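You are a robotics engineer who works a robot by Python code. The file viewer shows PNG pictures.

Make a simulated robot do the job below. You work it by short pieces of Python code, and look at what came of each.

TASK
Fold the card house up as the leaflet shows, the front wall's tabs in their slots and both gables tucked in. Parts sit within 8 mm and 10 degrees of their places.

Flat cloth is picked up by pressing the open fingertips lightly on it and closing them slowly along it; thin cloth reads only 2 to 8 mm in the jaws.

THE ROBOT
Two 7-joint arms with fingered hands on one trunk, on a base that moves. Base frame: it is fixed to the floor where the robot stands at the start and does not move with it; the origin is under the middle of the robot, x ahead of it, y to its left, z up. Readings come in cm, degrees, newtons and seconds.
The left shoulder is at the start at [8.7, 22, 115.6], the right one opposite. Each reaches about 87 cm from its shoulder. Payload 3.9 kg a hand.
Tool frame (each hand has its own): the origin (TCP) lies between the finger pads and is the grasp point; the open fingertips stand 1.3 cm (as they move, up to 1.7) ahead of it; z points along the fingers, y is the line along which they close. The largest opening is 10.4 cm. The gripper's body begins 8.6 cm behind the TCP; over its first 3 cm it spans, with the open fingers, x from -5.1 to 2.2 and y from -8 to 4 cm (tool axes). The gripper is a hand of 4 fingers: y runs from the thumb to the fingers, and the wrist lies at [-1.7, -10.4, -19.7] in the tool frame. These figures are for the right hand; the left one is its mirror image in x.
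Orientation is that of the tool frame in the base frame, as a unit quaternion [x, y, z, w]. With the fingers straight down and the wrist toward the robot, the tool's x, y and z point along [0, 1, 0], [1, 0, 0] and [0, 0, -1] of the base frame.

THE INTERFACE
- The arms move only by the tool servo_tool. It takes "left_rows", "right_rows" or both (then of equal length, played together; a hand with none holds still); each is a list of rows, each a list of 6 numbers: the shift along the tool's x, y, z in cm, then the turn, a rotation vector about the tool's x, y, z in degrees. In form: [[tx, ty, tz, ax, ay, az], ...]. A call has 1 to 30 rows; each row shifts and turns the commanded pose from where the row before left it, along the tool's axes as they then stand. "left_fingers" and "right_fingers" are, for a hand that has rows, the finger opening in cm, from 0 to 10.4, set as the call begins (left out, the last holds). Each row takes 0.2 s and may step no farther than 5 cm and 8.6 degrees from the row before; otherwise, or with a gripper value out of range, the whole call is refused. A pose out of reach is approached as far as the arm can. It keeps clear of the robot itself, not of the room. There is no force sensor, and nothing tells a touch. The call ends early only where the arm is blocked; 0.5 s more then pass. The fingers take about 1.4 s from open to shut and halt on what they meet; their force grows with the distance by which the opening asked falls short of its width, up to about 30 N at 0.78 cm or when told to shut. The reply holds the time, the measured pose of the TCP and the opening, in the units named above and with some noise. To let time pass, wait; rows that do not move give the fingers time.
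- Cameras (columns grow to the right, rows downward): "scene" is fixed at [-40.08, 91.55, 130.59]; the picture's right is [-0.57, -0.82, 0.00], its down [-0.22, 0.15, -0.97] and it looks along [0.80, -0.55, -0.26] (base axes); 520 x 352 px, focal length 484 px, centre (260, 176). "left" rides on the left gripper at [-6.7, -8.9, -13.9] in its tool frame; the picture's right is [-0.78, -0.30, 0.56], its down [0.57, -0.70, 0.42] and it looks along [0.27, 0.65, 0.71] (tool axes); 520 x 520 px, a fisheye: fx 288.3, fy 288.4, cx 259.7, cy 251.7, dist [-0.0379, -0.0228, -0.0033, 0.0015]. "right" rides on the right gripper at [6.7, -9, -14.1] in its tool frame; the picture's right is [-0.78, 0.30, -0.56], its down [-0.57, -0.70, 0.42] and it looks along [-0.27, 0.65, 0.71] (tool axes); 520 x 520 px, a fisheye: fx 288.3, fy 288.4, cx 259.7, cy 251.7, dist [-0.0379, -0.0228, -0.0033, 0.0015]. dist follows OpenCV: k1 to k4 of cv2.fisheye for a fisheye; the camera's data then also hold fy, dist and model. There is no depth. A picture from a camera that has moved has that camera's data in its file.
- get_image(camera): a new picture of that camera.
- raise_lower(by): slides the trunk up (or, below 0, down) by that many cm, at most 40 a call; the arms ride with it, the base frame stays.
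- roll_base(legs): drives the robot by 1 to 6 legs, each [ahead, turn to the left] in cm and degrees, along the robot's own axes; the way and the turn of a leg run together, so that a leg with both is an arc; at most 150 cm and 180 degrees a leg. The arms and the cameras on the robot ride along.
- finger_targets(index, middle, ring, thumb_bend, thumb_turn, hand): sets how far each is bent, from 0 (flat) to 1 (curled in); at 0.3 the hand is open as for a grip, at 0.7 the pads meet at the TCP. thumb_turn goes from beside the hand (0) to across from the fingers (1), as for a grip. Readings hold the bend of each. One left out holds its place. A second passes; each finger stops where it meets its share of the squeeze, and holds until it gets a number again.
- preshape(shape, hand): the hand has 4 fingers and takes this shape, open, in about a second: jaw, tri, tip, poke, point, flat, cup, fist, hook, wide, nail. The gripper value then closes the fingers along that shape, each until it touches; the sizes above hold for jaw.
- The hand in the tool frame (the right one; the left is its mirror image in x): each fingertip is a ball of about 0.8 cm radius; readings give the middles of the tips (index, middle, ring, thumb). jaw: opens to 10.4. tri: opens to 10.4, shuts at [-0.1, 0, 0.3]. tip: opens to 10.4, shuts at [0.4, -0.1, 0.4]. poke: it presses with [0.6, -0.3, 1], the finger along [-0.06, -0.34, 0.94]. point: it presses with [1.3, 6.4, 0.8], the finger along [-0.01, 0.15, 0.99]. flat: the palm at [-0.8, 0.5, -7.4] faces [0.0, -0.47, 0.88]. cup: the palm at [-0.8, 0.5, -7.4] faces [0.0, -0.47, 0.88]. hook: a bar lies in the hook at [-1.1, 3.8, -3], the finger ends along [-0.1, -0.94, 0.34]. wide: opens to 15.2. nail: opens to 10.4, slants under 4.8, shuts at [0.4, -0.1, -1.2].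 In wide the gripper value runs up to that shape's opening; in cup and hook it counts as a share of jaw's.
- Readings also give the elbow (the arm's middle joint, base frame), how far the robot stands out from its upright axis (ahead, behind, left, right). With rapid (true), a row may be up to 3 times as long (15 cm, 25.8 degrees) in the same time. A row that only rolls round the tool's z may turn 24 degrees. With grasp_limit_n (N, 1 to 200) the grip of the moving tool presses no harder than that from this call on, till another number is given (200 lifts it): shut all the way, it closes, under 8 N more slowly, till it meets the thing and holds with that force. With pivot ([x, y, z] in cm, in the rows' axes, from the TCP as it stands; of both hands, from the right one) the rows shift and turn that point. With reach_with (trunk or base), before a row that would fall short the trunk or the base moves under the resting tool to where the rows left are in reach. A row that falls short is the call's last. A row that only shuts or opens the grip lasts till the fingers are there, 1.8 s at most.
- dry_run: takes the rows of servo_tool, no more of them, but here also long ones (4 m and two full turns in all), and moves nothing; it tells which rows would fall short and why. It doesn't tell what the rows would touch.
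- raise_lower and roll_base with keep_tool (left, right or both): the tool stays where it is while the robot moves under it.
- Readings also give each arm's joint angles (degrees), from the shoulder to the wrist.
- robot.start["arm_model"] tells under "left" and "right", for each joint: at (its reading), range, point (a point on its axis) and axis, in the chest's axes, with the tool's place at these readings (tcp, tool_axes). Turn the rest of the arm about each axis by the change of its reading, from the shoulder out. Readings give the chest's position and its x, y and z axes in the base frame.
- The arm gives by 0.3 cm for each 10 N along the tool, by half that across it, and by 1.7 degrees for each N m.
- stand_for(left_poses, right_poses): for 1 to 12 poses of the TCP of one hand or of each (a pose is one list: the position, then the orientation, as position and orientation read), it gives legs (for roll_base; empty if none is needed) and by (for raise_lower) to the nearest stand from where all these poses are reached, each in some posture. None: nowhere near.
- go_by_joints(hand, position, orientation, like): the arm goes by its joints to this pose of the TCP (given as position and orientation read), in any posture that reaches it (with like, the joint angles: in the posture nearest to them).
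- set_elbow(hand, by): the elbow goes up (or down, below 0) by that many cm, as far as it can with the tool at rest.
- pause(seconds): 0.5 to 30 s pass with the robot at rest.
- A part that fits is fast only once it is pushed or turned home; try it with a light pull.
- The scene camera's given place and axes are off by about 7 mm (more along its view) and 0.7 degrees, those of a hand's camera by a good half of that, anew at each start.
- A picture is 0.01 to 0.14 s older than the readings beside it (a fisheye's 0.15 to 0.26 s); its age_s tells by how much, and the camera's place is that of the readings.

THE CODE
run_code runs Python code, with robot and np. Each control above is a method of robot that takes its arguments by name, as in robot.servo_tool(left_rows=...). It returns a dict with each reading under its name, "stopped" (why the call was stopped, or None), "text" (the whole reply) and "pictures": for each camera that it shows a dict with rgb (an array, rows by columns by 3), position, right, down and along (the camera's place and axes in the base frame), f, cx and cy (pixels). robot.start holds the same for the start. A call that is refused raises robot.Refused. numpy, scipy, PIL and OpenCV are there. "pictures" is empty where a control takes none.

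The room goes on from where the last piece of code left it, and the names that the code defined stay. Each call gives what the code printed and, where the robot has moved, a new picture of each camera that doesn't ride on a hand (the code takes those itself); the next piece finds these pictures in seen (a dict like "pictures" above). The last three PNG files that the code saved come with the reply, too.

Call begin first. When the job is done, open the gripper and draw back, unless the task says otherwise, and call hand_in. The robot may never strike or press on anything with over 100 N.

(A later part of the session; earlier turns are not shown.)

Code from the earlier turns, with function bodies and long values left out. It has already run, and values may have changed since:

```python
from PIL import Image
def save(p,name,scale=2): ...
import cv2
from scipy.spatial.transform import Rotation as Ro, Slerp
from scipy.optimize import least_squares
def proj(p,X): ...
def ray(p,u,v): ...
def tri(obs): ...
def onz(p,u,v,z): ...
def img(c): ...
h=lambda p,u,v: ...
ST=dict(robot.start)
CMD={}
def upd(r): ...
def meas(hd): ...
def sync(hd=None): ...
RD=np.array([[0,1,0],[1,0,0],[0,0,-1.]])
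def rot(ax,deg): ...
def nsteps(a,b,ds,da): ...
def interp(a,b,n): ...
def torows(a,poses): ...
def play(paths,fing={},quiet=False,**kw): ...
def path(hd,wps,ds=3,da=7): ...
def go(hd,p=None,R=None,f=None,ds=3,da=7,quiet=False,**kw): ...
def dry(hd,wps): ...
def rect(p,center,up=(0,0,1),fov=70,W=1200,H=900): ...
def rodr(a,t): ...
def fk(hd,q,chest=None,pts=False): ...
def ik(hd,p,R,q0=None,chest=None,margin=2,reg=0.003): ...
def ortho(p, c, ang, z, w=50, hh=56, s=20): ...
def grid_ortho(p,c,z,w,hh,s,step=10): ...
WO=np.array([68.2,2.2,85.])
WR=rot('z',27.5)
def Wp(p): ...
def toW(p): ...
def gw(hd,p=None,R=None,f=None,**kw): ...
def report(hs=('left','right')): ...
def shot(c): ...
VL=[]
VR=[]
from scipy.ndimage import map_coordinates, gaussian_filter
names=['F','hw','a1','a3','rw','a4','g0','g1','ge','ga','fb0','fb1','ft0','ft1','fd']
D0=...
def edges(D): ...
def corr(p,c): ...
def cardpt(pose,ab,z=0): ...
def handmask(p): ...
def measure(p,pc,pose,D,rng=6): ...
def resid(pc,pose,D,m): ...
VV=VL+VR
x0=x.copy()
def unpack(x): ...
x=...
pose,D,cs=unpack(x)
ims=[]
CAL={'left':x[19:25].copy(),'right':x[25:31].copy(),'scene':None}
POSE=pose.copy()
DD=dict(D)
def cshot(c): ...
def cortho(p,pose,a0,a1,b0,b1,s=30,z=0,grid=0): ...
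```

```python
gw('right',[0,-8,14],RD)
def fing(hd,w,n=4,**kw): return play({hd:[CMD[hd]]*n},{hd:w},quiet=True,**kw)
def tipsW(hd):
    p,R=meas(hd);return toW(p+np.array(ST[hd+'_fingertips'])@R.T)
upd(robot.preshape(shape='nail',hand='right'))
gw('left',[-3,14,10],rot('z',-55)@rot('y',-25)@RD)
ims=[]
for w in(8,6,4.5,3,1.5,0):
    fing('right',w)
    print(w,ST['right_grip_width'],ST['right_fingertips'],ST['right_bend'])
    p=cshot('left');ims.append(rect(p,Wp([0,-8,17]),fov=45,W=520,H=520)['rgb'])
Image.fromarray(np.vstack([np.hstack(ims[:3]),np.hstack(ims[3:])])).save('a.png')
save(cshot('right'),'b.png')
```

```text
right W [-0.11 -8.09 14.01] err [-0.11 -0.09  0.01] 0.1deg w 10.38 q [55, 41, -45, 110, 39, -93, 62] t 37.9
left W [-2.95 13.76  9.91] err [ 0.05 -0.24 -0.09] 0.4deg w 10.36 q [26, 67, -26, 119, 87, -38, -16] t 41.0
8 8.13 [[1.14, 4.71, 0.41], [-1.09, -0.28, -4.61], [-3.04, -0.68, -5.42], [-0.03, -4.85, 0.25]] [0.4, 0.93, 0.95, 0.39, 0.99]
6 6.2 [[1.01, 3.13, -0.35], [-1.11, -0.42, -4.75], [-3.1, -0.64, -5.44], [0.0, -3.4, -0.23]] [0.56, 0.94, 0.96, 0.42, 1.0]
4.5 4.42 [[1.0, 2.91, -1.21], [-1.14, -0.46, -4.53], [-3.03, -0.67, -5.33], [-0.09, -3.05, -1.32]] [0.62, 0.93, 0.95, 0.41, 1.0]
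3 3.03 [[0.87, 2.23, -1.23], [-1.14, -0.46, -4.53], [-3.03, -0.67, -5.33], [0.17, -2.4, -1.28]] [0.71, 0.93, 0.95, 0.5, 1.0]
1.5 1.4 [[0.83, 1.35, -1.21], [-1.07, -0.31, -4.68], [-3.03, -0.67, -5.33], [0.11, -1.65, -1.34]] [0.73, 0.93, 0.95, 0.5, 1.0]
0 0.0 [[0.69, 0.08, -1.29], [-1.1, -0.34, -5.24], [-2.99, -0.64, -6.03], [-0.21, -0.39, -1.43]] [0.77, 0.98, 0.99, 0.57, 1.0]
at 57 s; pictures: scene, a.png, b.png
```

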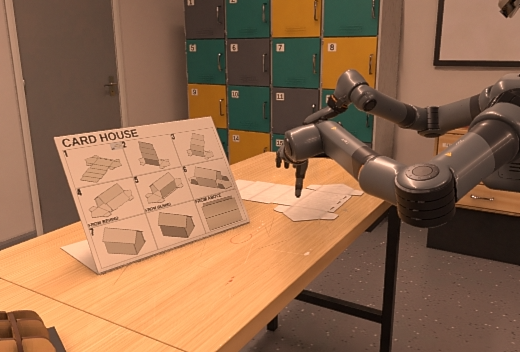

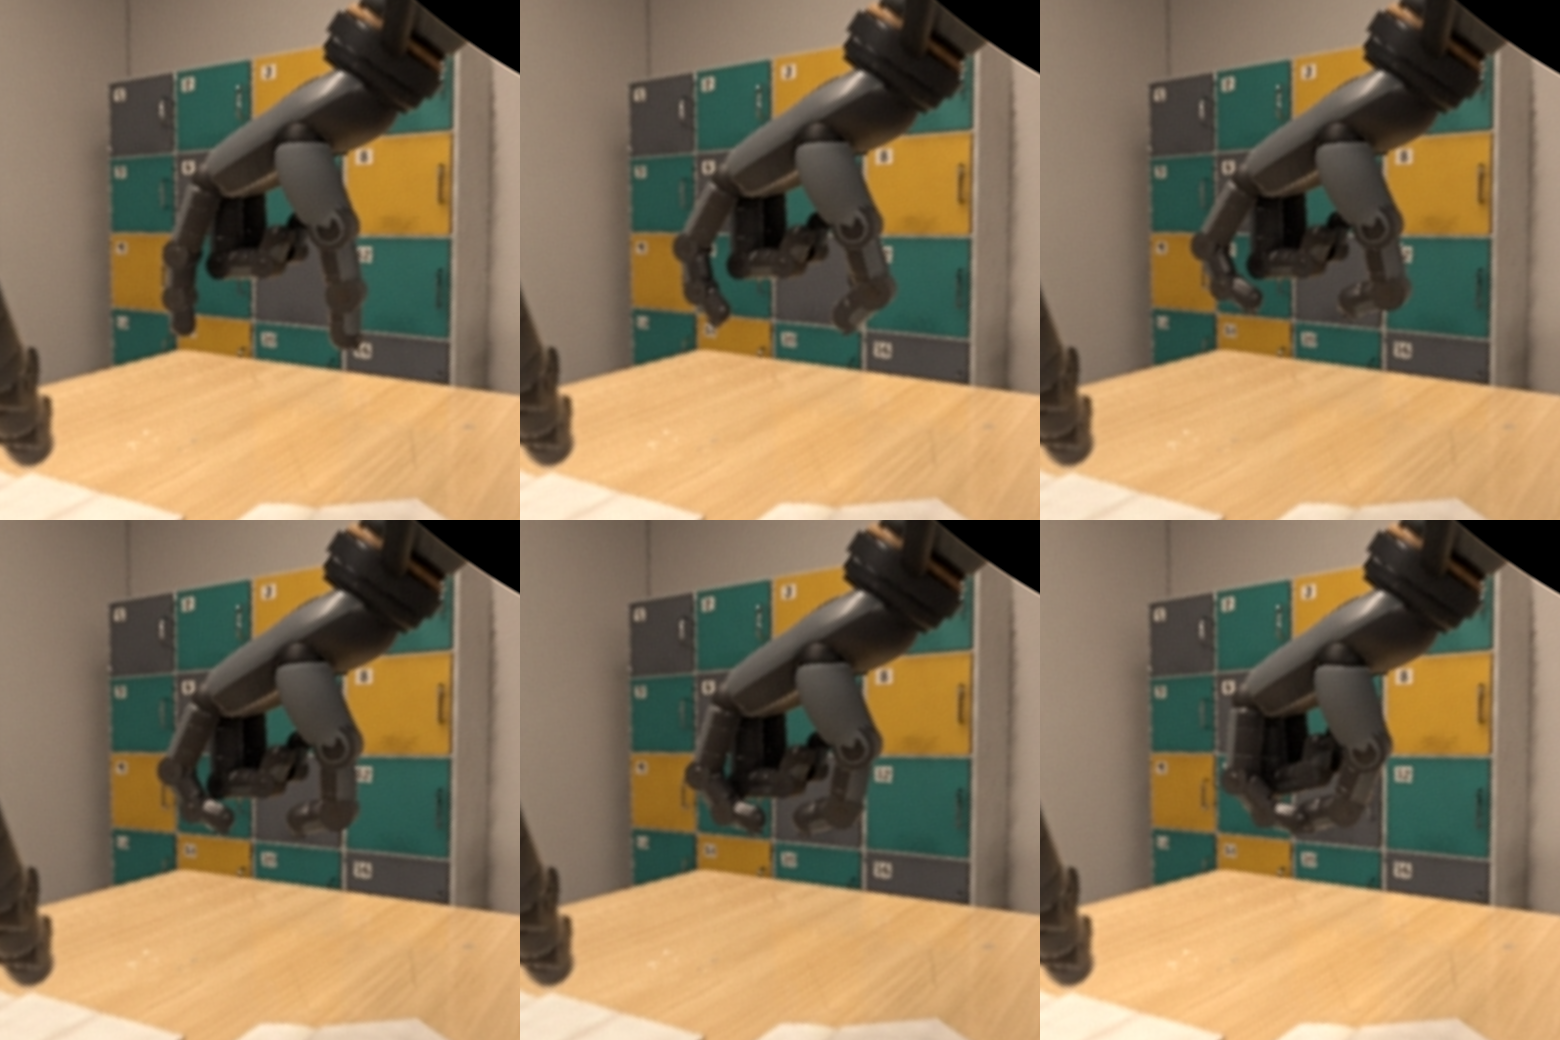

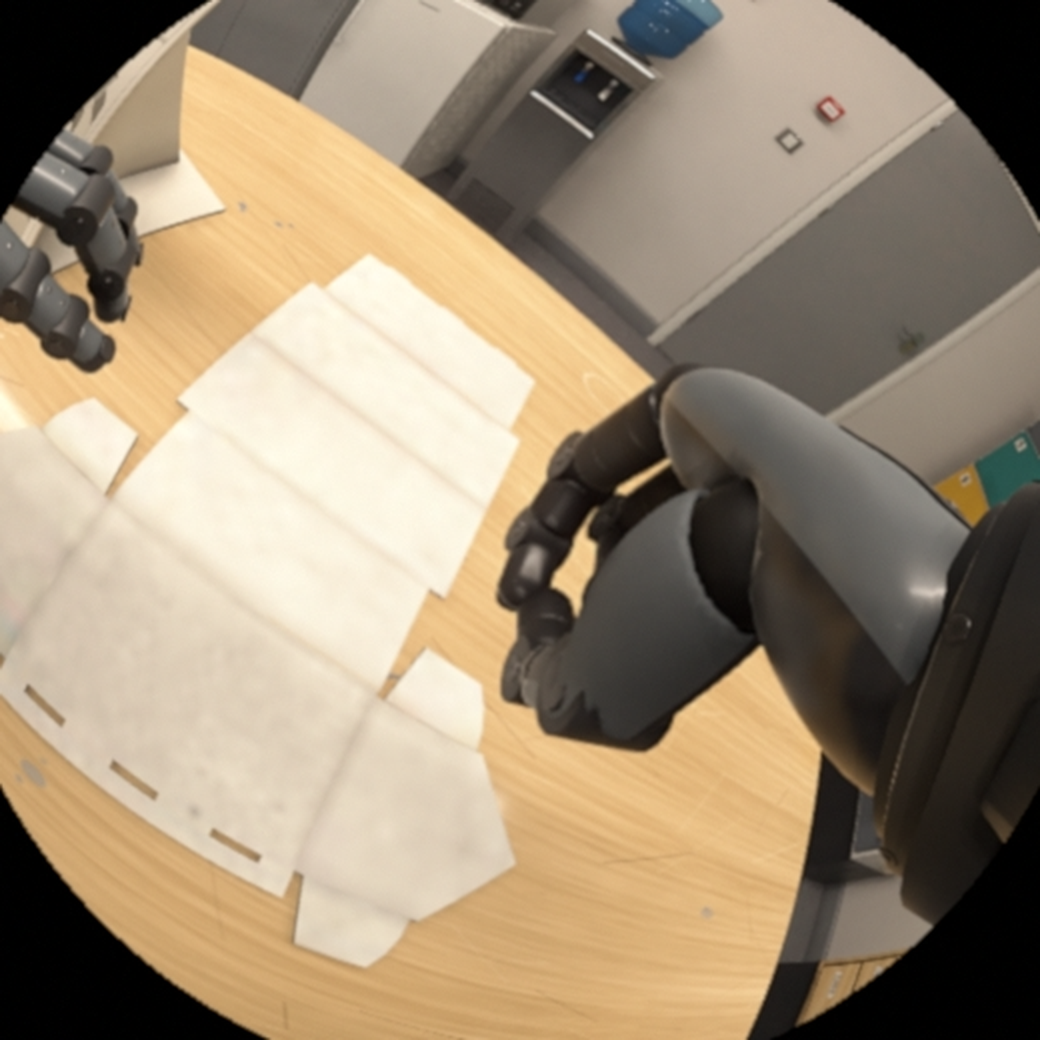

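```python
def chestW(a,b,z,yaw=0): return (Wp([a,b,z-85]),WR@rot('z',yaw))
print(toW(ST['chest position']))
tests=[('left',[-6,14.3,1.5],rot('z',-45)@RD),('right',[26.5,0,0],RD),('right',[26.5,0,0],rot('y',-10)@RD),('right',[16,0,20],RD),('right',[0,0,27],RD),('right',[-10,0,24],RD),('right',[-10,0,24],rot('y',-20)@RD),('right',[11,-8,0],rot('z',80)@RD),('right',[-14,0,4],rot('y',-30)@RD)]
for ch in((-61.5,0,115),(-50,0,115),(-50,0,125),(-46,0,125),(-46,0,132)):
    print(ch)
    for hd,p,R in tests:
        q,e=ik(hd,Wp(p),WR@R,[50,45,-35,110,40,-90,55],chestW(*ch));print('  ',hd,p,q.round(),round(e,2))
```

```text
[-61.4    0.04  29.62]
(-61.5, 0, 115)
   left [-6, 14.3, 1.5] [ 28.  54. -34. 118.  58. -64.   7.] 0.0
   right [26.5, 0, 0] [  85.    4. -112.   21.   89.  -32.   53.] 6.59
   right [26.5, 0, 0] [  85.    2. -128.   21.   88.  -24.   67.] 4.66
   right [16, 0, 20] [ 85.  15. -49.  48.  43. -77.  45.] 0.01
   right [0, 0, 27] [  74.   28.  -41.   98.   43. -106.   62.] 0.0
   right [-10, 0, 24] [  68.   35.  -44.  122.   48. -113.   77.] 0.0
   right [-10, 0, 24] [  60.   34.  -50.  131.   19. -111.   74.] 0.0
   right [11, -8, 0] [ 74.  15. -34.  23.  82. -74. -69.] 0.16
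   right [-14, 0, 4] [ 33.  36. -76. 126. -27. -91.  86.] 0.0
(-50, 0, 115)
   left [-6, 14.3, 1.5] [ 10.  66. -30. 141.  50. -60.  17.] 0.0
   right [26.5, 0, 0] [ 67.  11. -57.  47.  33. -60.  52.] 0.01
   right [26.5, 0, 0] [ 61.  15. -58.  58.  19. -57.  62.] 0.0
   right [16, 0, 20] [ 69.  27. -45.  90.  38. -96.  59.] 0.0
   right [0, 0, 27] [  75.   40.  -45.  124.   57. -113.   82.] 0.0
   right [-10, 0, 24] [  80.   47.  -51.  142.   69. -113.  101.] 0.45
   right [-10, 0, 24] [  92.   44.  -68.  142.   54. -113.  108.] 4.22
   right [11, -8, 0] [ 43.  33. -31.  88.  74. -78. -40.] 0.0
   right [-14, 0, 4] [  31.   34.  -92.  136.  -40. -107.   89.] 0.0
(-50, 0, 125)
   left [-6, 14.3, 1.5] [ 13.  67. -50. 130.  37. -45.  22.] 0.0
   right [26.5, 0, 0] [ 73.   0. -91.  21.  61. -39.  56.] 0.11
   right [26.5, 0, 0] [ 59.   7. -65.  38.  15. -42.  69.] 0.01
   right [16, 0, 20] [ 60.  26. -51.  91.  31. -87.  61.] 0.0
   right [0, 0, 27] [  56.   31.  -47.  126.   34. -113.   75.] 0.0
   right [-10, 0, 24] [  62.   40.  -62.  142.   43. -113.   97.] 1.18
   right [-10, 0, 24] [  23.   14.  -63.  139.  -29. -113.   55.] 0.01
   right [11, -8, 0] [ 39.  28. -36.  77.  72. -69. -49.] 0.01
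   right [-14, 0, 4] [ 24.  36. -95. 121. -46. -96. 100.] 0.0
(-46, 0, 125)
   left [-6, 14.3, 1.5] [  8.  71. -51. 136.  30. -43.  27.] 0.0
   right [26.5, 0, 0] [ 57.  11. -61.  50.  24. -55.  60.] 0.0
   right [26.5, 0, 0] [ 51.  14. -63.  57.   8. -51.  71.] 0.0
   right [16, 0, 20] [ 56.  28. -51. 101.  29. -92.  65.] 0.0
   right [0, 0, 27] [  59.   37.  -52.  134.   41. -113.   85.] 0.0
   right [-10, 0, 24] [  73.   39.  -67.  142.   55. -113.  107.] 3.74
   right [-10, 0, 24] [  14.    8.  -68.  141.  -42. -113.   48.] 0.01
   right [11, -8, 0] [ 34.  34. -38.  90.  72. -67. -43.] 0.0
   right [-14, 0, 4] [  23.   35. -101.  123.  -49. -101.  102.] 0.0
(-46, 0, 132)
   left [-6, 14.3, 1.5] [  7.  65. -57. 125.  22. -36.  27.] 0.0
   right [26.5, 0, 0] [ 59.   0. -72.  26.  31. -39.  62.] 0.02
   right [26.5, 0, 0] [ 51.   6. -68.  38.   5. -39.  78.] 0.01
   right [16, 0, 20] [ 50.  27. -55.  97.  23. -85.  66.] 0.0
   right [0, 0, 27] [  46.   32.  -56.  132.   24. -110.   79.] 0.0
   right [-10, 0, 24] [   3.   -1.  -58.  135.  -32. -113.   40.] 0.01
   right [-10, 0, 24] [  31.   30.  -82.  142.  -26. -113.   81.] 0.0
   right [11, -8, 0] [ 32.  29. -41.  79.  71. -61. -51.] 0.01
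   right [-14, 0, 4] [  22.   33. -103.  110.  -50.  -96.  111.] 0.0
at 57 s; pictures: none, as the robot has not moved
```

```python
gw('left',[-6,14.3,8],rot('z',-45)@RD,f=5)
r=upd(robot.roll_base(legs=[[9,0]],keep_tool='both'));print(r['stopped'],toW(ST['chest position']));sync();report()
RH=rot('z',-45)@RD
gw('left',[-6,14.3,2.4],RH)
print(tipsW('left'))
for z in(1.9,1.6,1.4,1.2,1.0,0.8):
    gw('left',[-6,14.3,z],RH,quiet=True);upd(robot.pause(seconds=.5))
    print(z,toW(ST['left_position']),tipsW('left')[:,2],ST['left_fingertips'])
    if toW(ST['left_position'])[2]-z>0.3:break
```

```text
left W [-5.97 14.11  8.11] err [ 0.03 -0.19  0.11] 0.5deg w 5.52 q [39, 67, -38, 123, 69, -62, 14] t 60.1
None [-52.41  -0.08  29.59]
left W [-6.14 14.14  8.03] err [0. 0. 0.] 0.0deg w 4.98 q [26, 80, -32, 141, 66, -56, 23] t 63.0
right W [-0.2  -8.03 13.85] err [0. 0. 0.] 0.0deg w 0.0 q [48, 46, -44, 130, 38, -101, 70] t 63.0
left W [-5.97 14.26  2.41] err [ 0.03 -0.04  0.01] 0.3deg w 4.98 q [22, 76, -39, 138, 56, -53, 22] t 64.0
[[-4.31 11.25  2.08]
 [-2.81 12.77  2.07]
 [-1.35 14.22  2.49]
 [-8.37 16.62  2.06]]
1.9 [-6.01 14.27  1.77] [1.43 1.42 1.85 1.42] [[-0.96, 3.3, 0.34], [1.18, 3.29, 0.36], [3.24, 3.3, -0.06], [-0.02, -3.37, 0.34]]
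1.6 [-6.   14.33  1.57] [1.23 1.25 1.64 1.23] [[-0.96, 3.3, 0.34], [1.04, 3.37, 0.33], [3.24, 3.3, -0.06], [-0.02, -3.37, 0.34]]
1.4 [-5.94 14.22  1.51] [1.17 1.19 1.59 1.17] [[-0.96, 3.3, 0.34], [1.04, 3.37, 0.33], [3.24, 3.3, -0.06], [-0.02, -3.37, 0.34]]
1.2 [-5.98 14.17  1.65] [1.23 1.31 1.71 1.32] [[-0.94, 3.2, 0.41], [1.04, 3.37, 0.33], [3.24, 3.3, -0.06], [-0.02, -3.37, 0.34]]
at 71 s; pictures: scene
```

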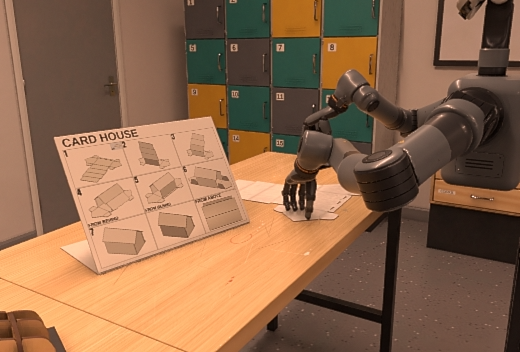

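```python
gw('left',[-6,14.3,1.3],RH)
fing('right',4.5)
print(ST['right_fingertips'],ST['right_bend'])
gw('right',[20,-2,10],rot('y',-5)@RD)
r=upd(robot.finger_targets(hand='right',thumb_bend=0.1,thumb_turn=1.0));print(ST['right_fingertips'],ST['right_bend'],ST['right_shape'])
pl=cshot('left');save(pl,'a.png');save(rect(pl,Wp([20,-2,12]),fov=40,W=900,H=800),'b.png',1)
```

```text
left W [-5.94 14.13  1.6 ] err [ 0.06 -0.17  0.3 ] 0.3deg w 5.03 q [22, 75, -40, 137, 55, -52, 22] t 72.9
[[1.08, 2.85, -1.21], [-1.09, -0.33, -4.58], [-2.98, -0.71, -5.42], [0.09, -3.16, -1.29]] [0.62, 0.93, 0.95, 0.4, 1.0]
right W [19.95 -1.87 10.14] err [-0.05  0.13  0.14] 0.2deg w 4.52 q [66, 26, -55, 78, 32, -75, 59] t 77.1
[[1.08, 2.85, -1.21], [-1.09, -0.33, -4.58], [-2.98, -0.71, -5.42], [0.34, -6.03, -0.24]] [0.62, 0.93, 0.95, 0.09, 0.96] fingers
at 79 s; pictures: scene, a.png, b.png
```

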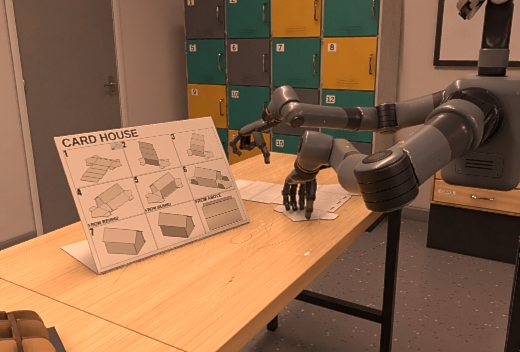

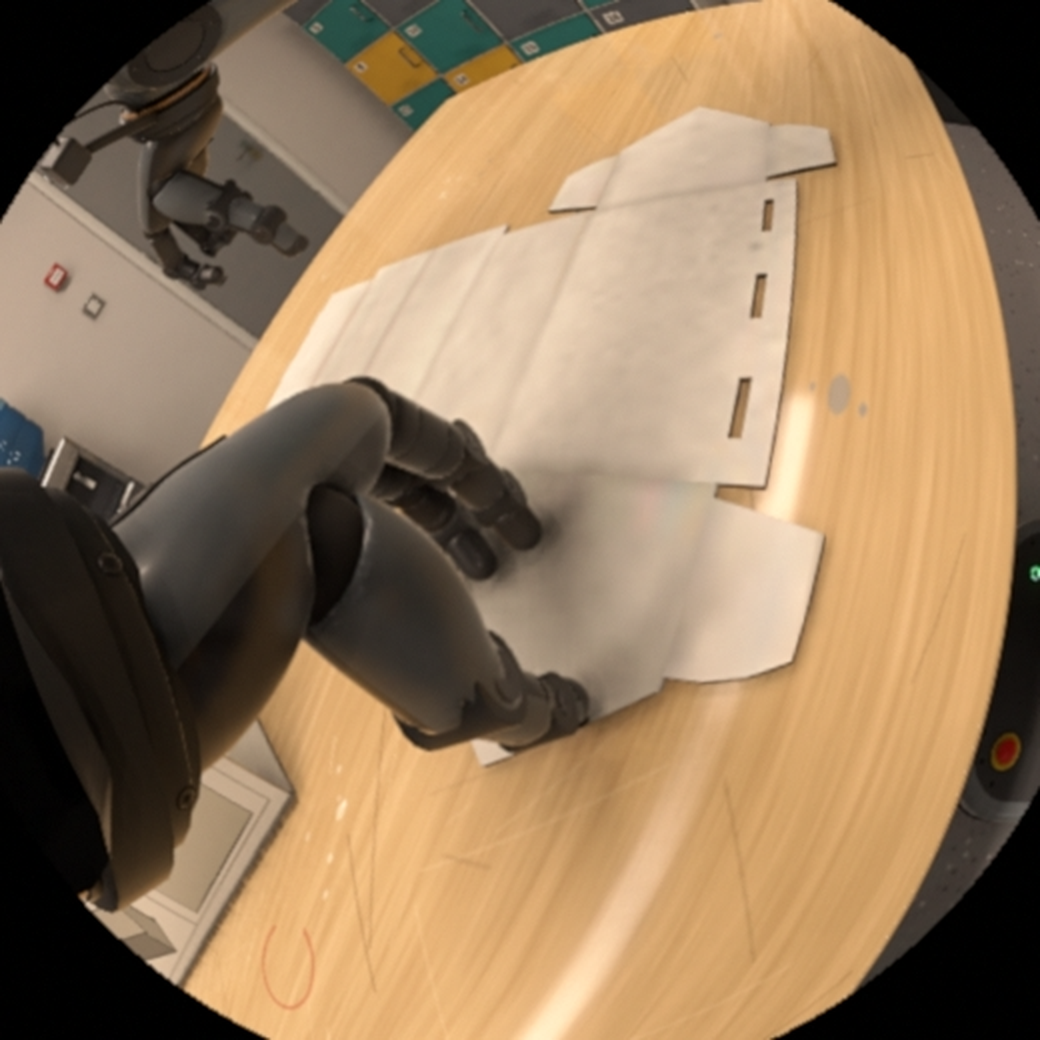

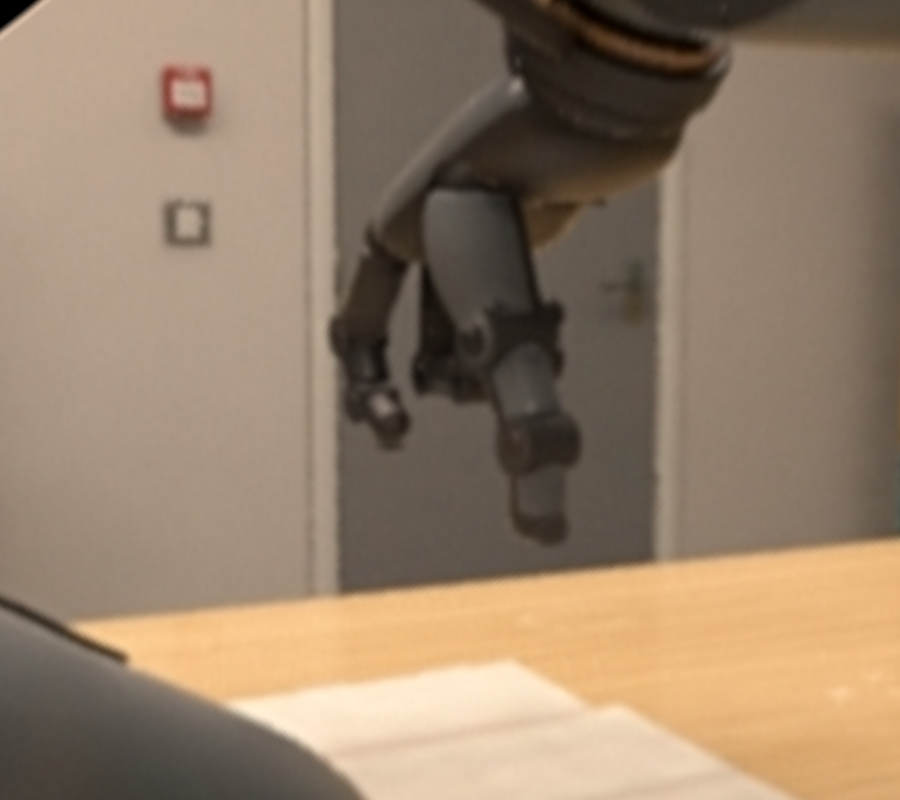

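```python
for tb,tt in((0.0,1.0),(0.0,0.6),(0.0,0.3),(0.1,0.0)):
    r=upd(robot.finger_targets(hand='right',thumb_bend=tb,thumb_turn=tt));print(tb,tt,ST['right_fingertips'],ST['right_bend'])
pl=cshot('left');save(rect(pl,Wp([20,-2,12]),fov=40,W=900,H=800),'b.png',1);save(cshot('right'),'a.png')
```

```text
0.0 1.0 [[1.08, 2.85, -1.21], [-1.09, -0.33, -4.58], [-2.98, -0.71, -5.42], [0.32, -7.82, -0.71]] [0.62, 0.93, 0.95, 0.01, 0.95]
0.0 0.6 [[1.08, 2.85, -1.21], [-1.09, -0.33, -4.58], [-2.98, -0.71, -5.42], [5.83, -7.55, -2.06]] [0.62, 0.93, 0.95, 0.07, 0.58]
0.0 0.3 [[1.08, 2.85, -1.21], [-1.09, -0.33, -4.58], [-2.98, -0.71, -5.42], [9.22, -6.19, -5.12]] [0.62, 0.93, 0.95, 0.06, 0.28]
0.1 0.0 [[1.08, 2.85, -1.21], [-1.09, -0.33, -4.58], [-2.98, -0.71, -5.42], [10.8, -4.33, -8.71]] [0.62, 0.93, 0.95, 0.1, 0.0]
at 85 s; pictures: scene, b.png, a.png
```

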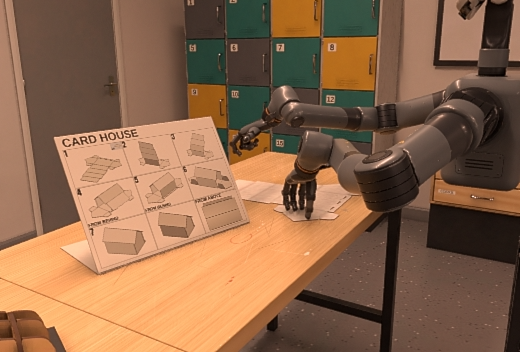

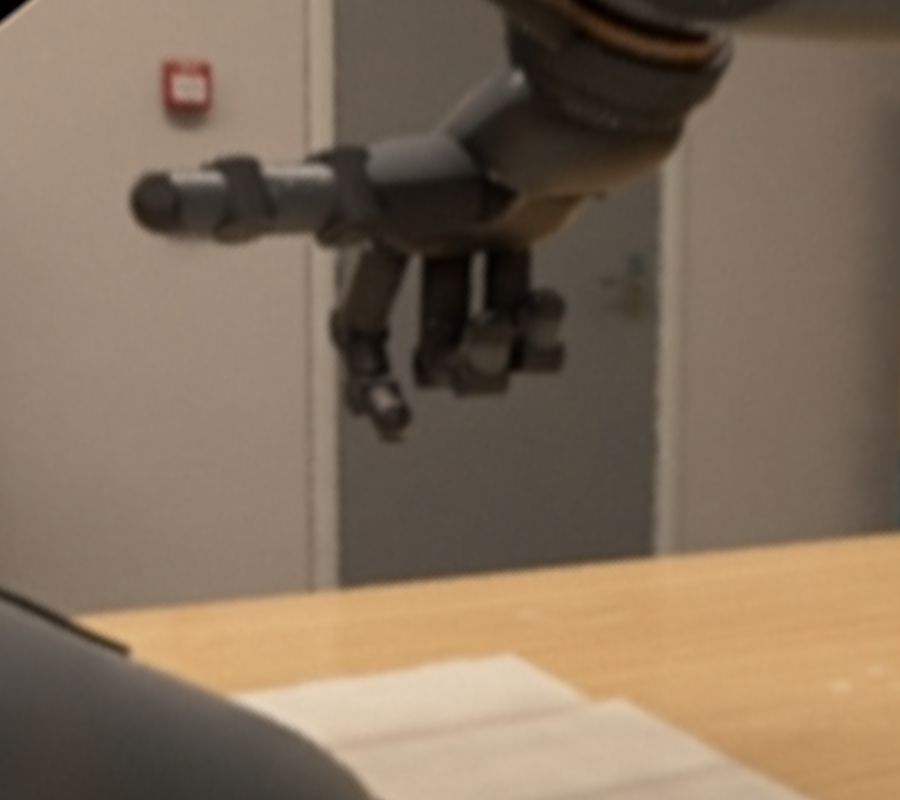

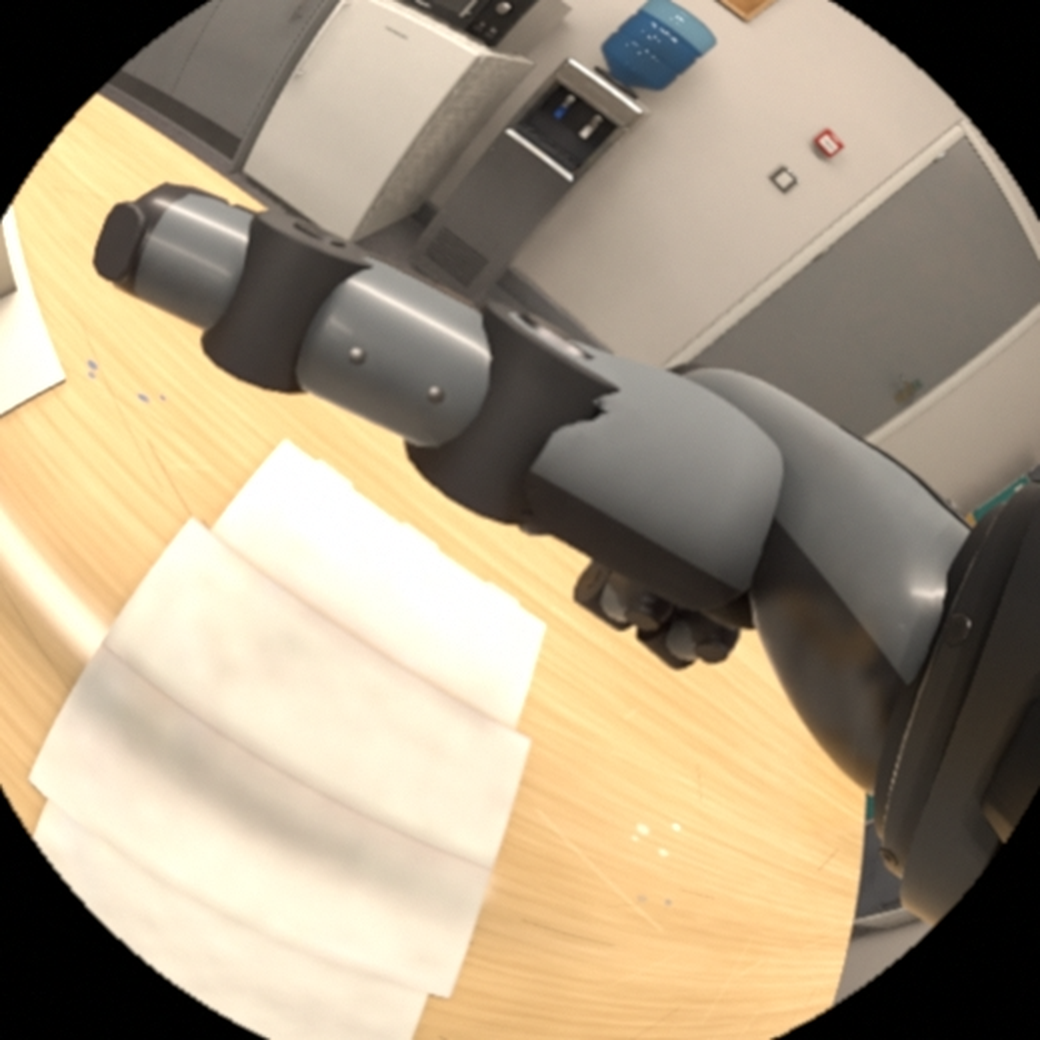

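```python
r=upd(robot.finger_targets(hand='right',thumb_bend=0.0,thumb_turn=0.55))
def avgpos(hd,n=4):
    ps=[]
    for i in range(n):
        upd(robot.get_image(camera='scene'));ps.append(toW(ST[hd+'_position']))
    return np.mean(ps,0)
gw('right',[27.8,-3.8,4],RD);gw('right',[27.8,-3.8,1],RD)
for z in(.5,.2,0,-.2,-.4,-.6,-.8,-1.0):
    gw('right',[27.8,-3.8,z],RD,quiet=True);m=avgpos('right')
    print(z,m,ST['right_fingertips'][0],tipsW('right')[0])
    if m[2]-z>0.15 or ST['right_fingertips'][0][2]<-1.36:break
pr=cshot('right');save(pr,'a.png');save(rect(pr,Wp([29.5,-2.7,0.5]),fov=25,W=900,H=800),'b.png',1)
```

```text
right W [27.96 -3.78  4.05] err [0.16 0.02 0.05] 0.0deg w 10.46 q [79, 7, -58, 26, 47, -55, 40] t 87.4
right W [27.87 -3.89  1.15] err [ 0.07 -0.09  0.15] 0.1deg w 10.46 q [82, 5, -78, 20, 65, -48, 41] t 88.3
0.5 [27.88 -3.76  0.68] [1.08, 2.85, -1.21] [30.72 -2.67  1.9 ]
at 89 s; pictures: scene, a.png, b.png
```

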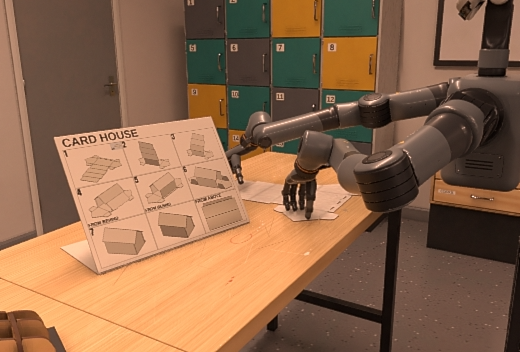

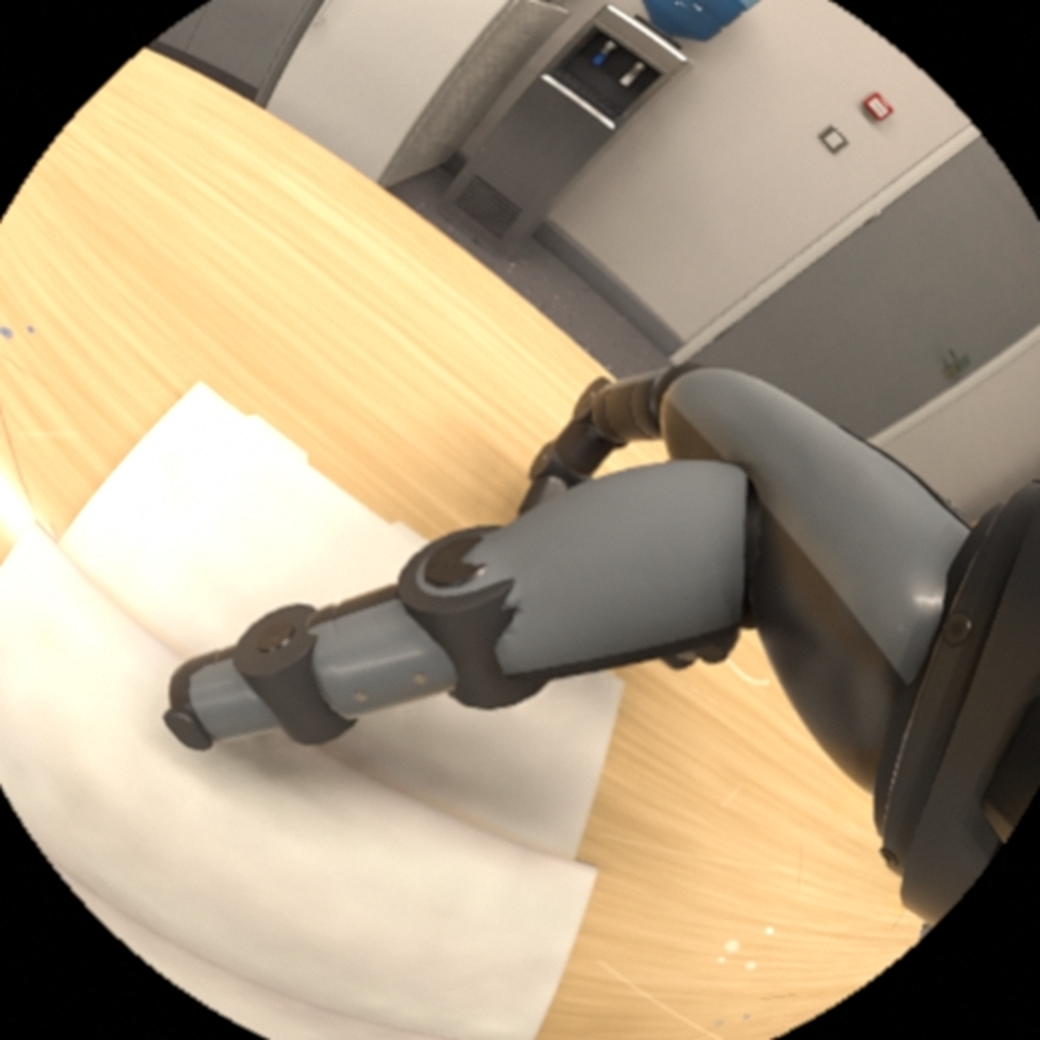

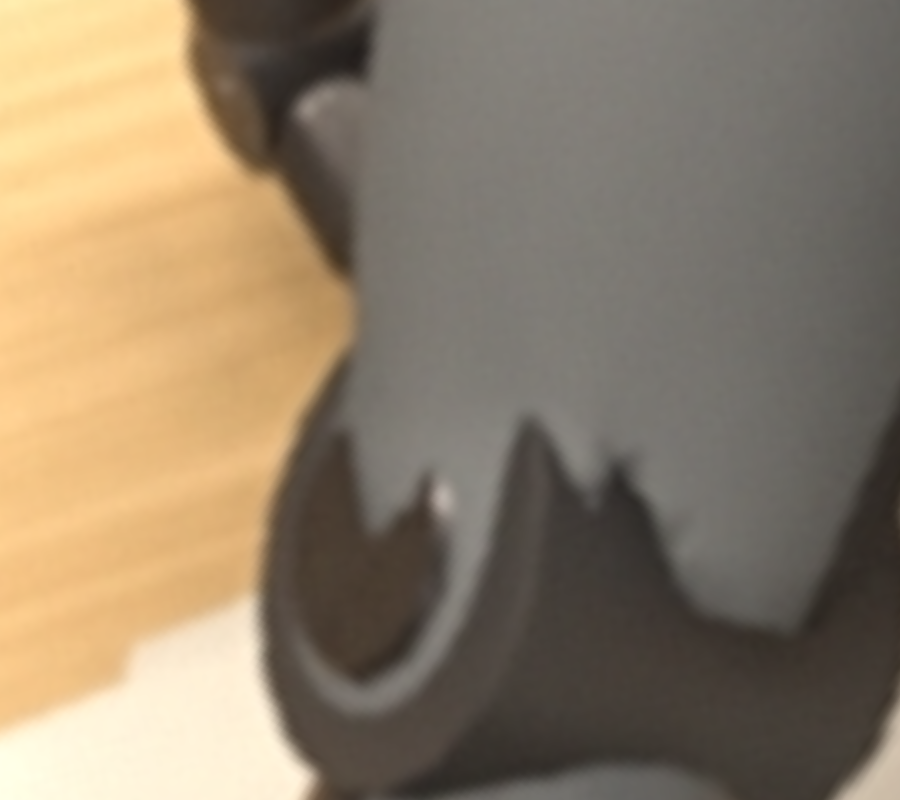

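```python
r=upd(robot.finger_targets(hand='right',thumb_bend=0.0,thumb_turn=0.2))
for z in(.2,0,-.2,-.4,-.6,-.8,-1.0):
    gw('right',[27.6,-3.8,z],RD,quiet=True);m=avgpos('right')
    print(z,m,ST['right_fingertips'][0],tipsW('right')[0],ST['right_joint angles'][3])
    if m[2]-z>0.33 or ST['right_fingertips'][0][2]<-1.36:break
pl=cshot('left');save(pl,'a.png');save(rect(pl,Wp([29.5,-2.7,0.5]),fov=25,W=900,H=800),'b.png',1)
```

```text
0.2 [27.76 -3.81  0.23] [1.08, 2.85, -1.21] [30.61 -2.73  1.44] 27.6
0 [27.62 -3.93  0.02] [1.08, 2.85, -1.21] [30.47 -2.85  1.23] 26.0
-0.2 [27.67 -3.85 -0.08] [1.08, 2.85, -1.21] [30.52 -2.77  1.13] 26.2
-0.4 [27.52 -3.87 -0.27] [1.08, 2.85, -1.21] [30.37 -2.79  0.94] 24.0
-0.6 [27.64 -3.91 -0.45] [1.08, 2.85, -1.21] [30.48 -2.83  0.76] 24.8
-0.8 [27.53 -3.77 -0.46] [1.08, 2.85, -1.21] [30.38 -2.69  0.76] 21.6
at 95 s; pictures: scene, a.png, b.png
```

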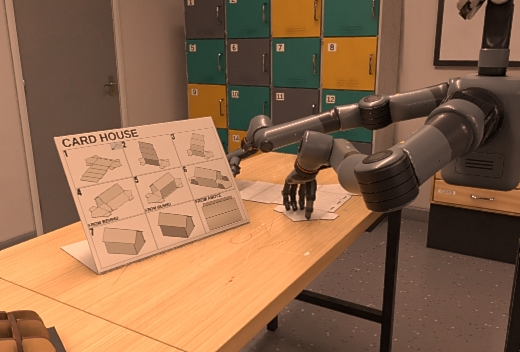

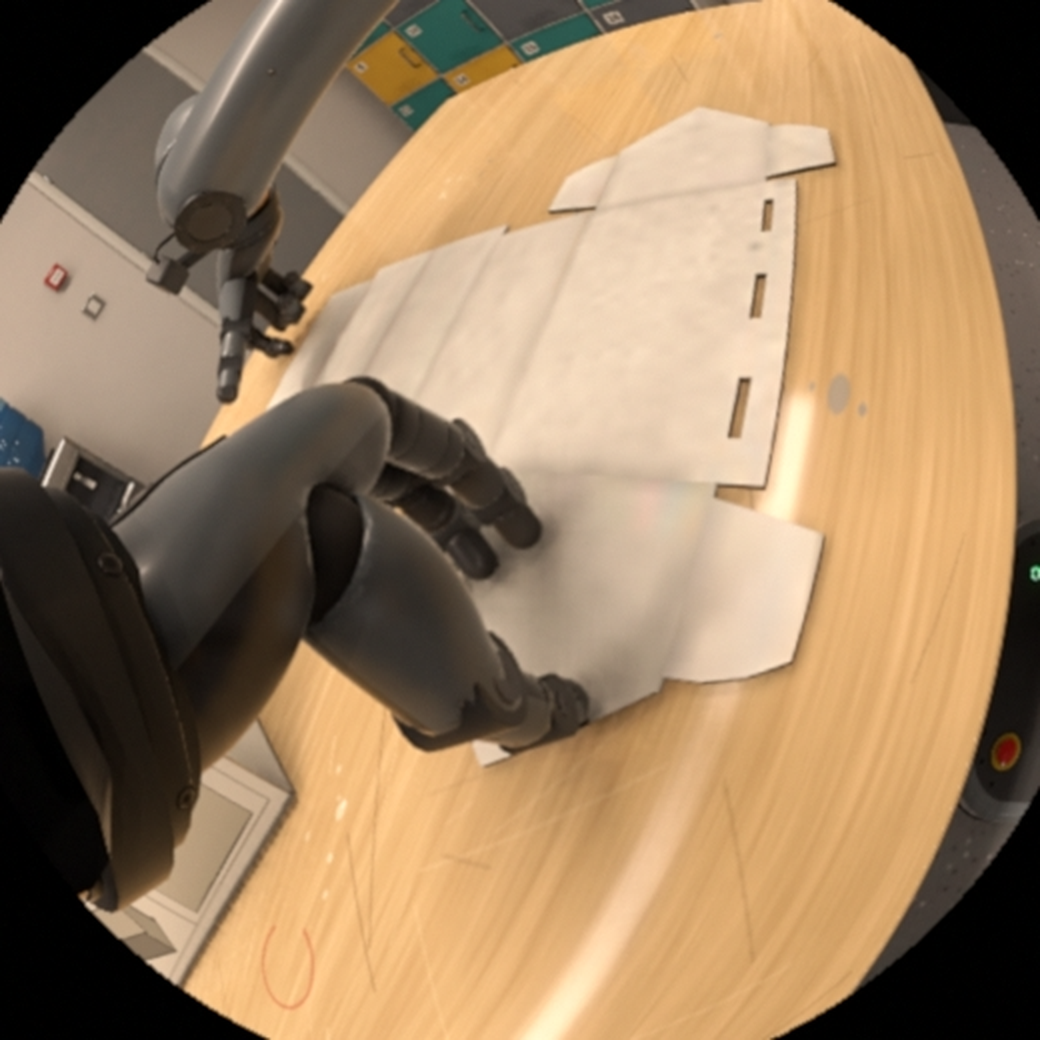

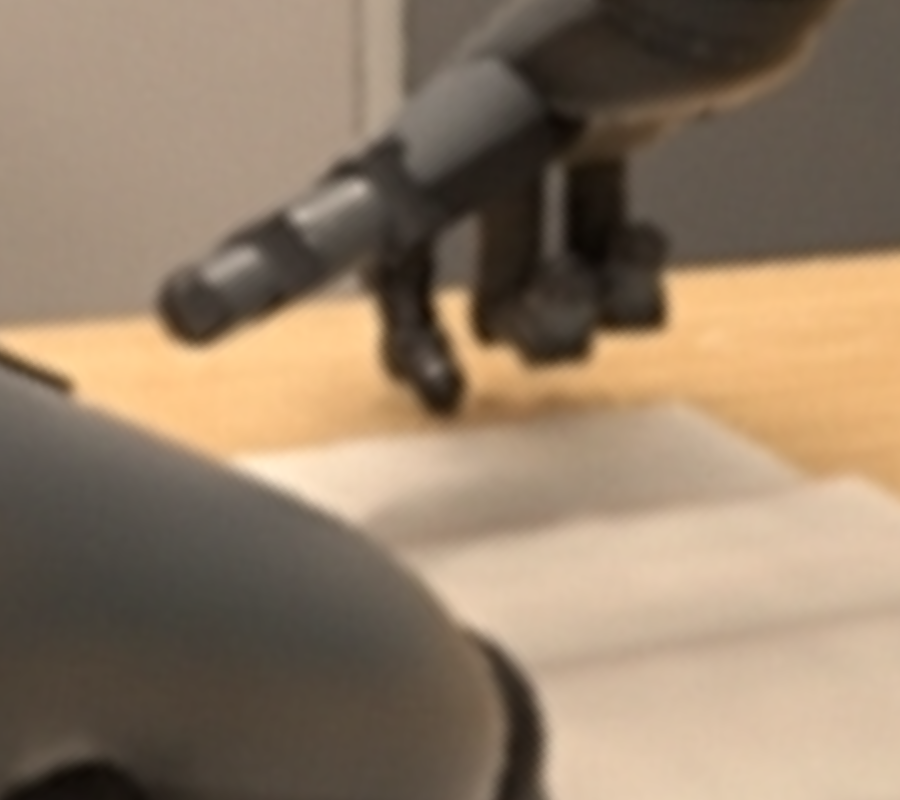

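```python
ims=[]
gw('right',[27.6,-3.8,-0.62],RD,quiet=True)
for a in(26.2,25.6,25.0,24.4):
    gw('right',[a,-3.8,-0.62],RD,ds=.3);print(ST['right_fingertips'][0])
    pl=cshot('left');ims.append(rect(pl,Wp([26,-2.7,0.5]),fov=30,W=700,H=500)['rgb'])
Image.fromarray(np.vstack([np.hstack(ims[:2]),np.hstack(ims[2:])])).save('b.png');save(pl,'a.png')
```

```text
right W [26.2  -3.75 -0.36] err [-0.    0.05  0.26] 0.2deg w 12.09 q [84, 18, -97, 44, 71, -44, 59] t 96.9
[1.02, 2.98, -1.25]
right W [25.57 -3.94 -0.47] err [-0.03 -0.14  0.15] 0.3deg w 12.06 q [84, 20, -97, 48, 69, -45, 62] t 98.0
[0.93, 3.05, -1.16]
right W [25.14 -3.91 -0.29] err [ 0.14 -0.11  0.33] 0.3deg w 12.31 q [84, 22, -98, 52, 67, -45, 64] t 99.4
[1.01, 3.27, -1.19]
right W [24.71 -4.01 -0.33] err [ 0.31 -0.21  0.29] 0.4deg w 12.41 q [85, 24, -98, 55, 66, -46, 66] t 100.7
[1.03, 3.51, -1.11]
at 101 s; pictures: scene, b.png, a.png
```

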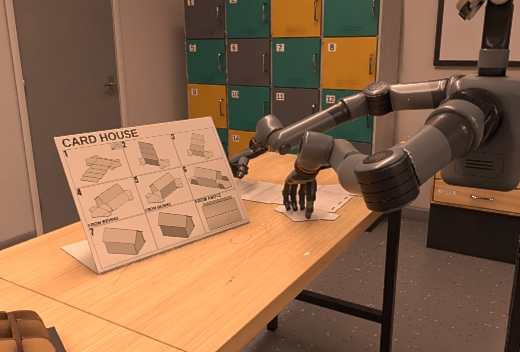

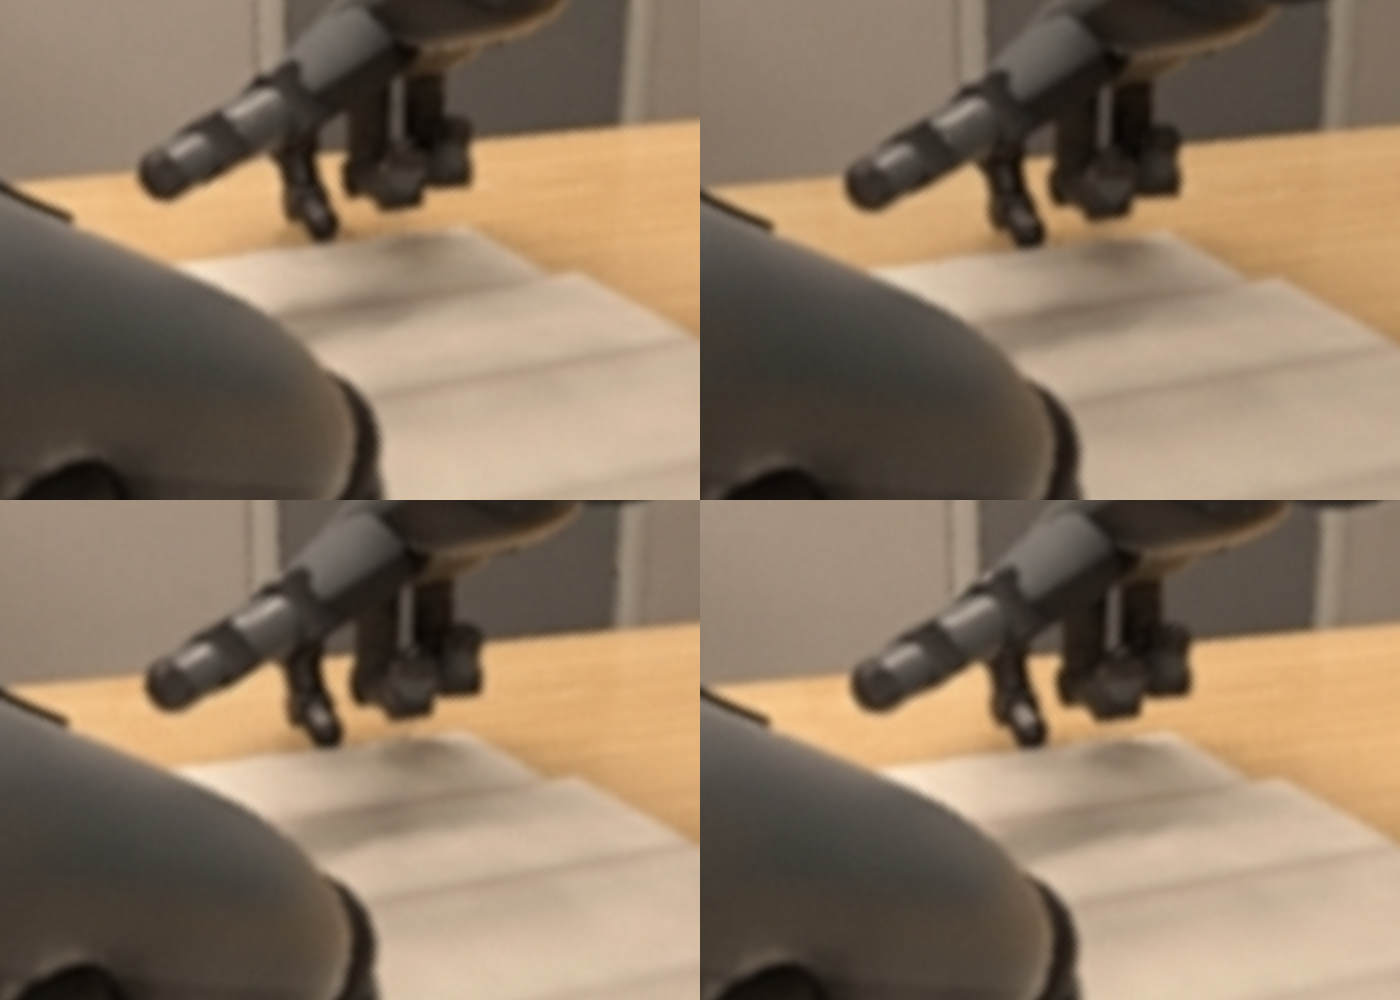

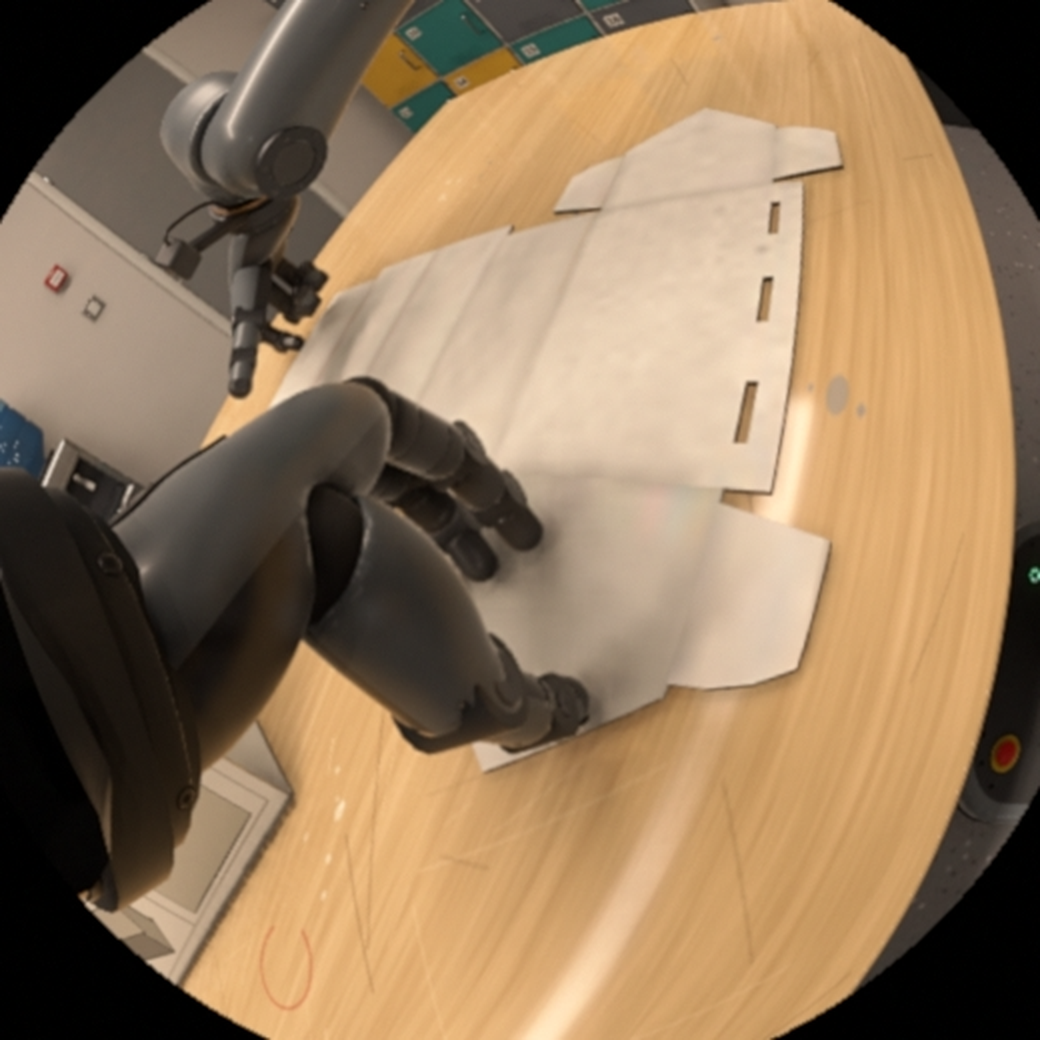

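```python
gw('right',[24.8,-3.8,-0.55],RD,ds=.3);print(ST['right_fingertips'][0])
r=upd(robot.finger_targets(hand='right',thumb_bend=0.0,thumb_turn=0.78));print(ST['right_fingertips'])
pr=cshot('right');save(pr,'a.png');save(rect(pr,Wp([28,-2.7,0.5]),fov=25,W=900,H=800),'b.png',1)
def fitpose(p,pose0,sel=None,fixz=True,its=(8,5,3)):
    pose=np.array(pose0,float)
    for rng in its:
        m=measure(p,p,pose,DD,rng)
        if sel is not None: m=m[np.isin(m[:,0]%15,sel)]
        def f(v): return resid(p,np.r_[v[:3],pose0[3] if fixz else v[3]],DD,m)
        s=least_squares(f,pose[:3] if fixz else pose,loss='soft_l1',f_scale=.5);pose[:len(s.x)]=s.x
    return pose,len(m),np.median(np.abs(s.fun))
print(fitpose(pl,POSE),fitpose(pl,POSE,fixz=False),fitpose(pr,POSE,fixz=False))
```

```text
right W [24.89 -4.02 -0.36] err [ 0.09 -0.22  0.19] 0.3deg w 12.26 q [84, 23, -97, 53, 66, -46, 65] t 101.8
[0.95, 3.15, -1.25]
[[0.95, 3.15, -1.25], [-1.09, -0.33, -4.58], [-2.98, -0.71, -5.42], [6.32, -7.12, -2.13]]
(array([-0.36, -0.  , -0.27,  0.05]), 116, np.float64(0.24637068883886398)) (array([-0.35, -0.06, -0.33, -0.  ]), 117, np.float64(0.020636573574530907)) (array([-0.37, -0.24, -0.55,  0.17]), 34, np.float64(0.03380065214365077))
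at 103 s; pictures: scene, a.png, b.png
```

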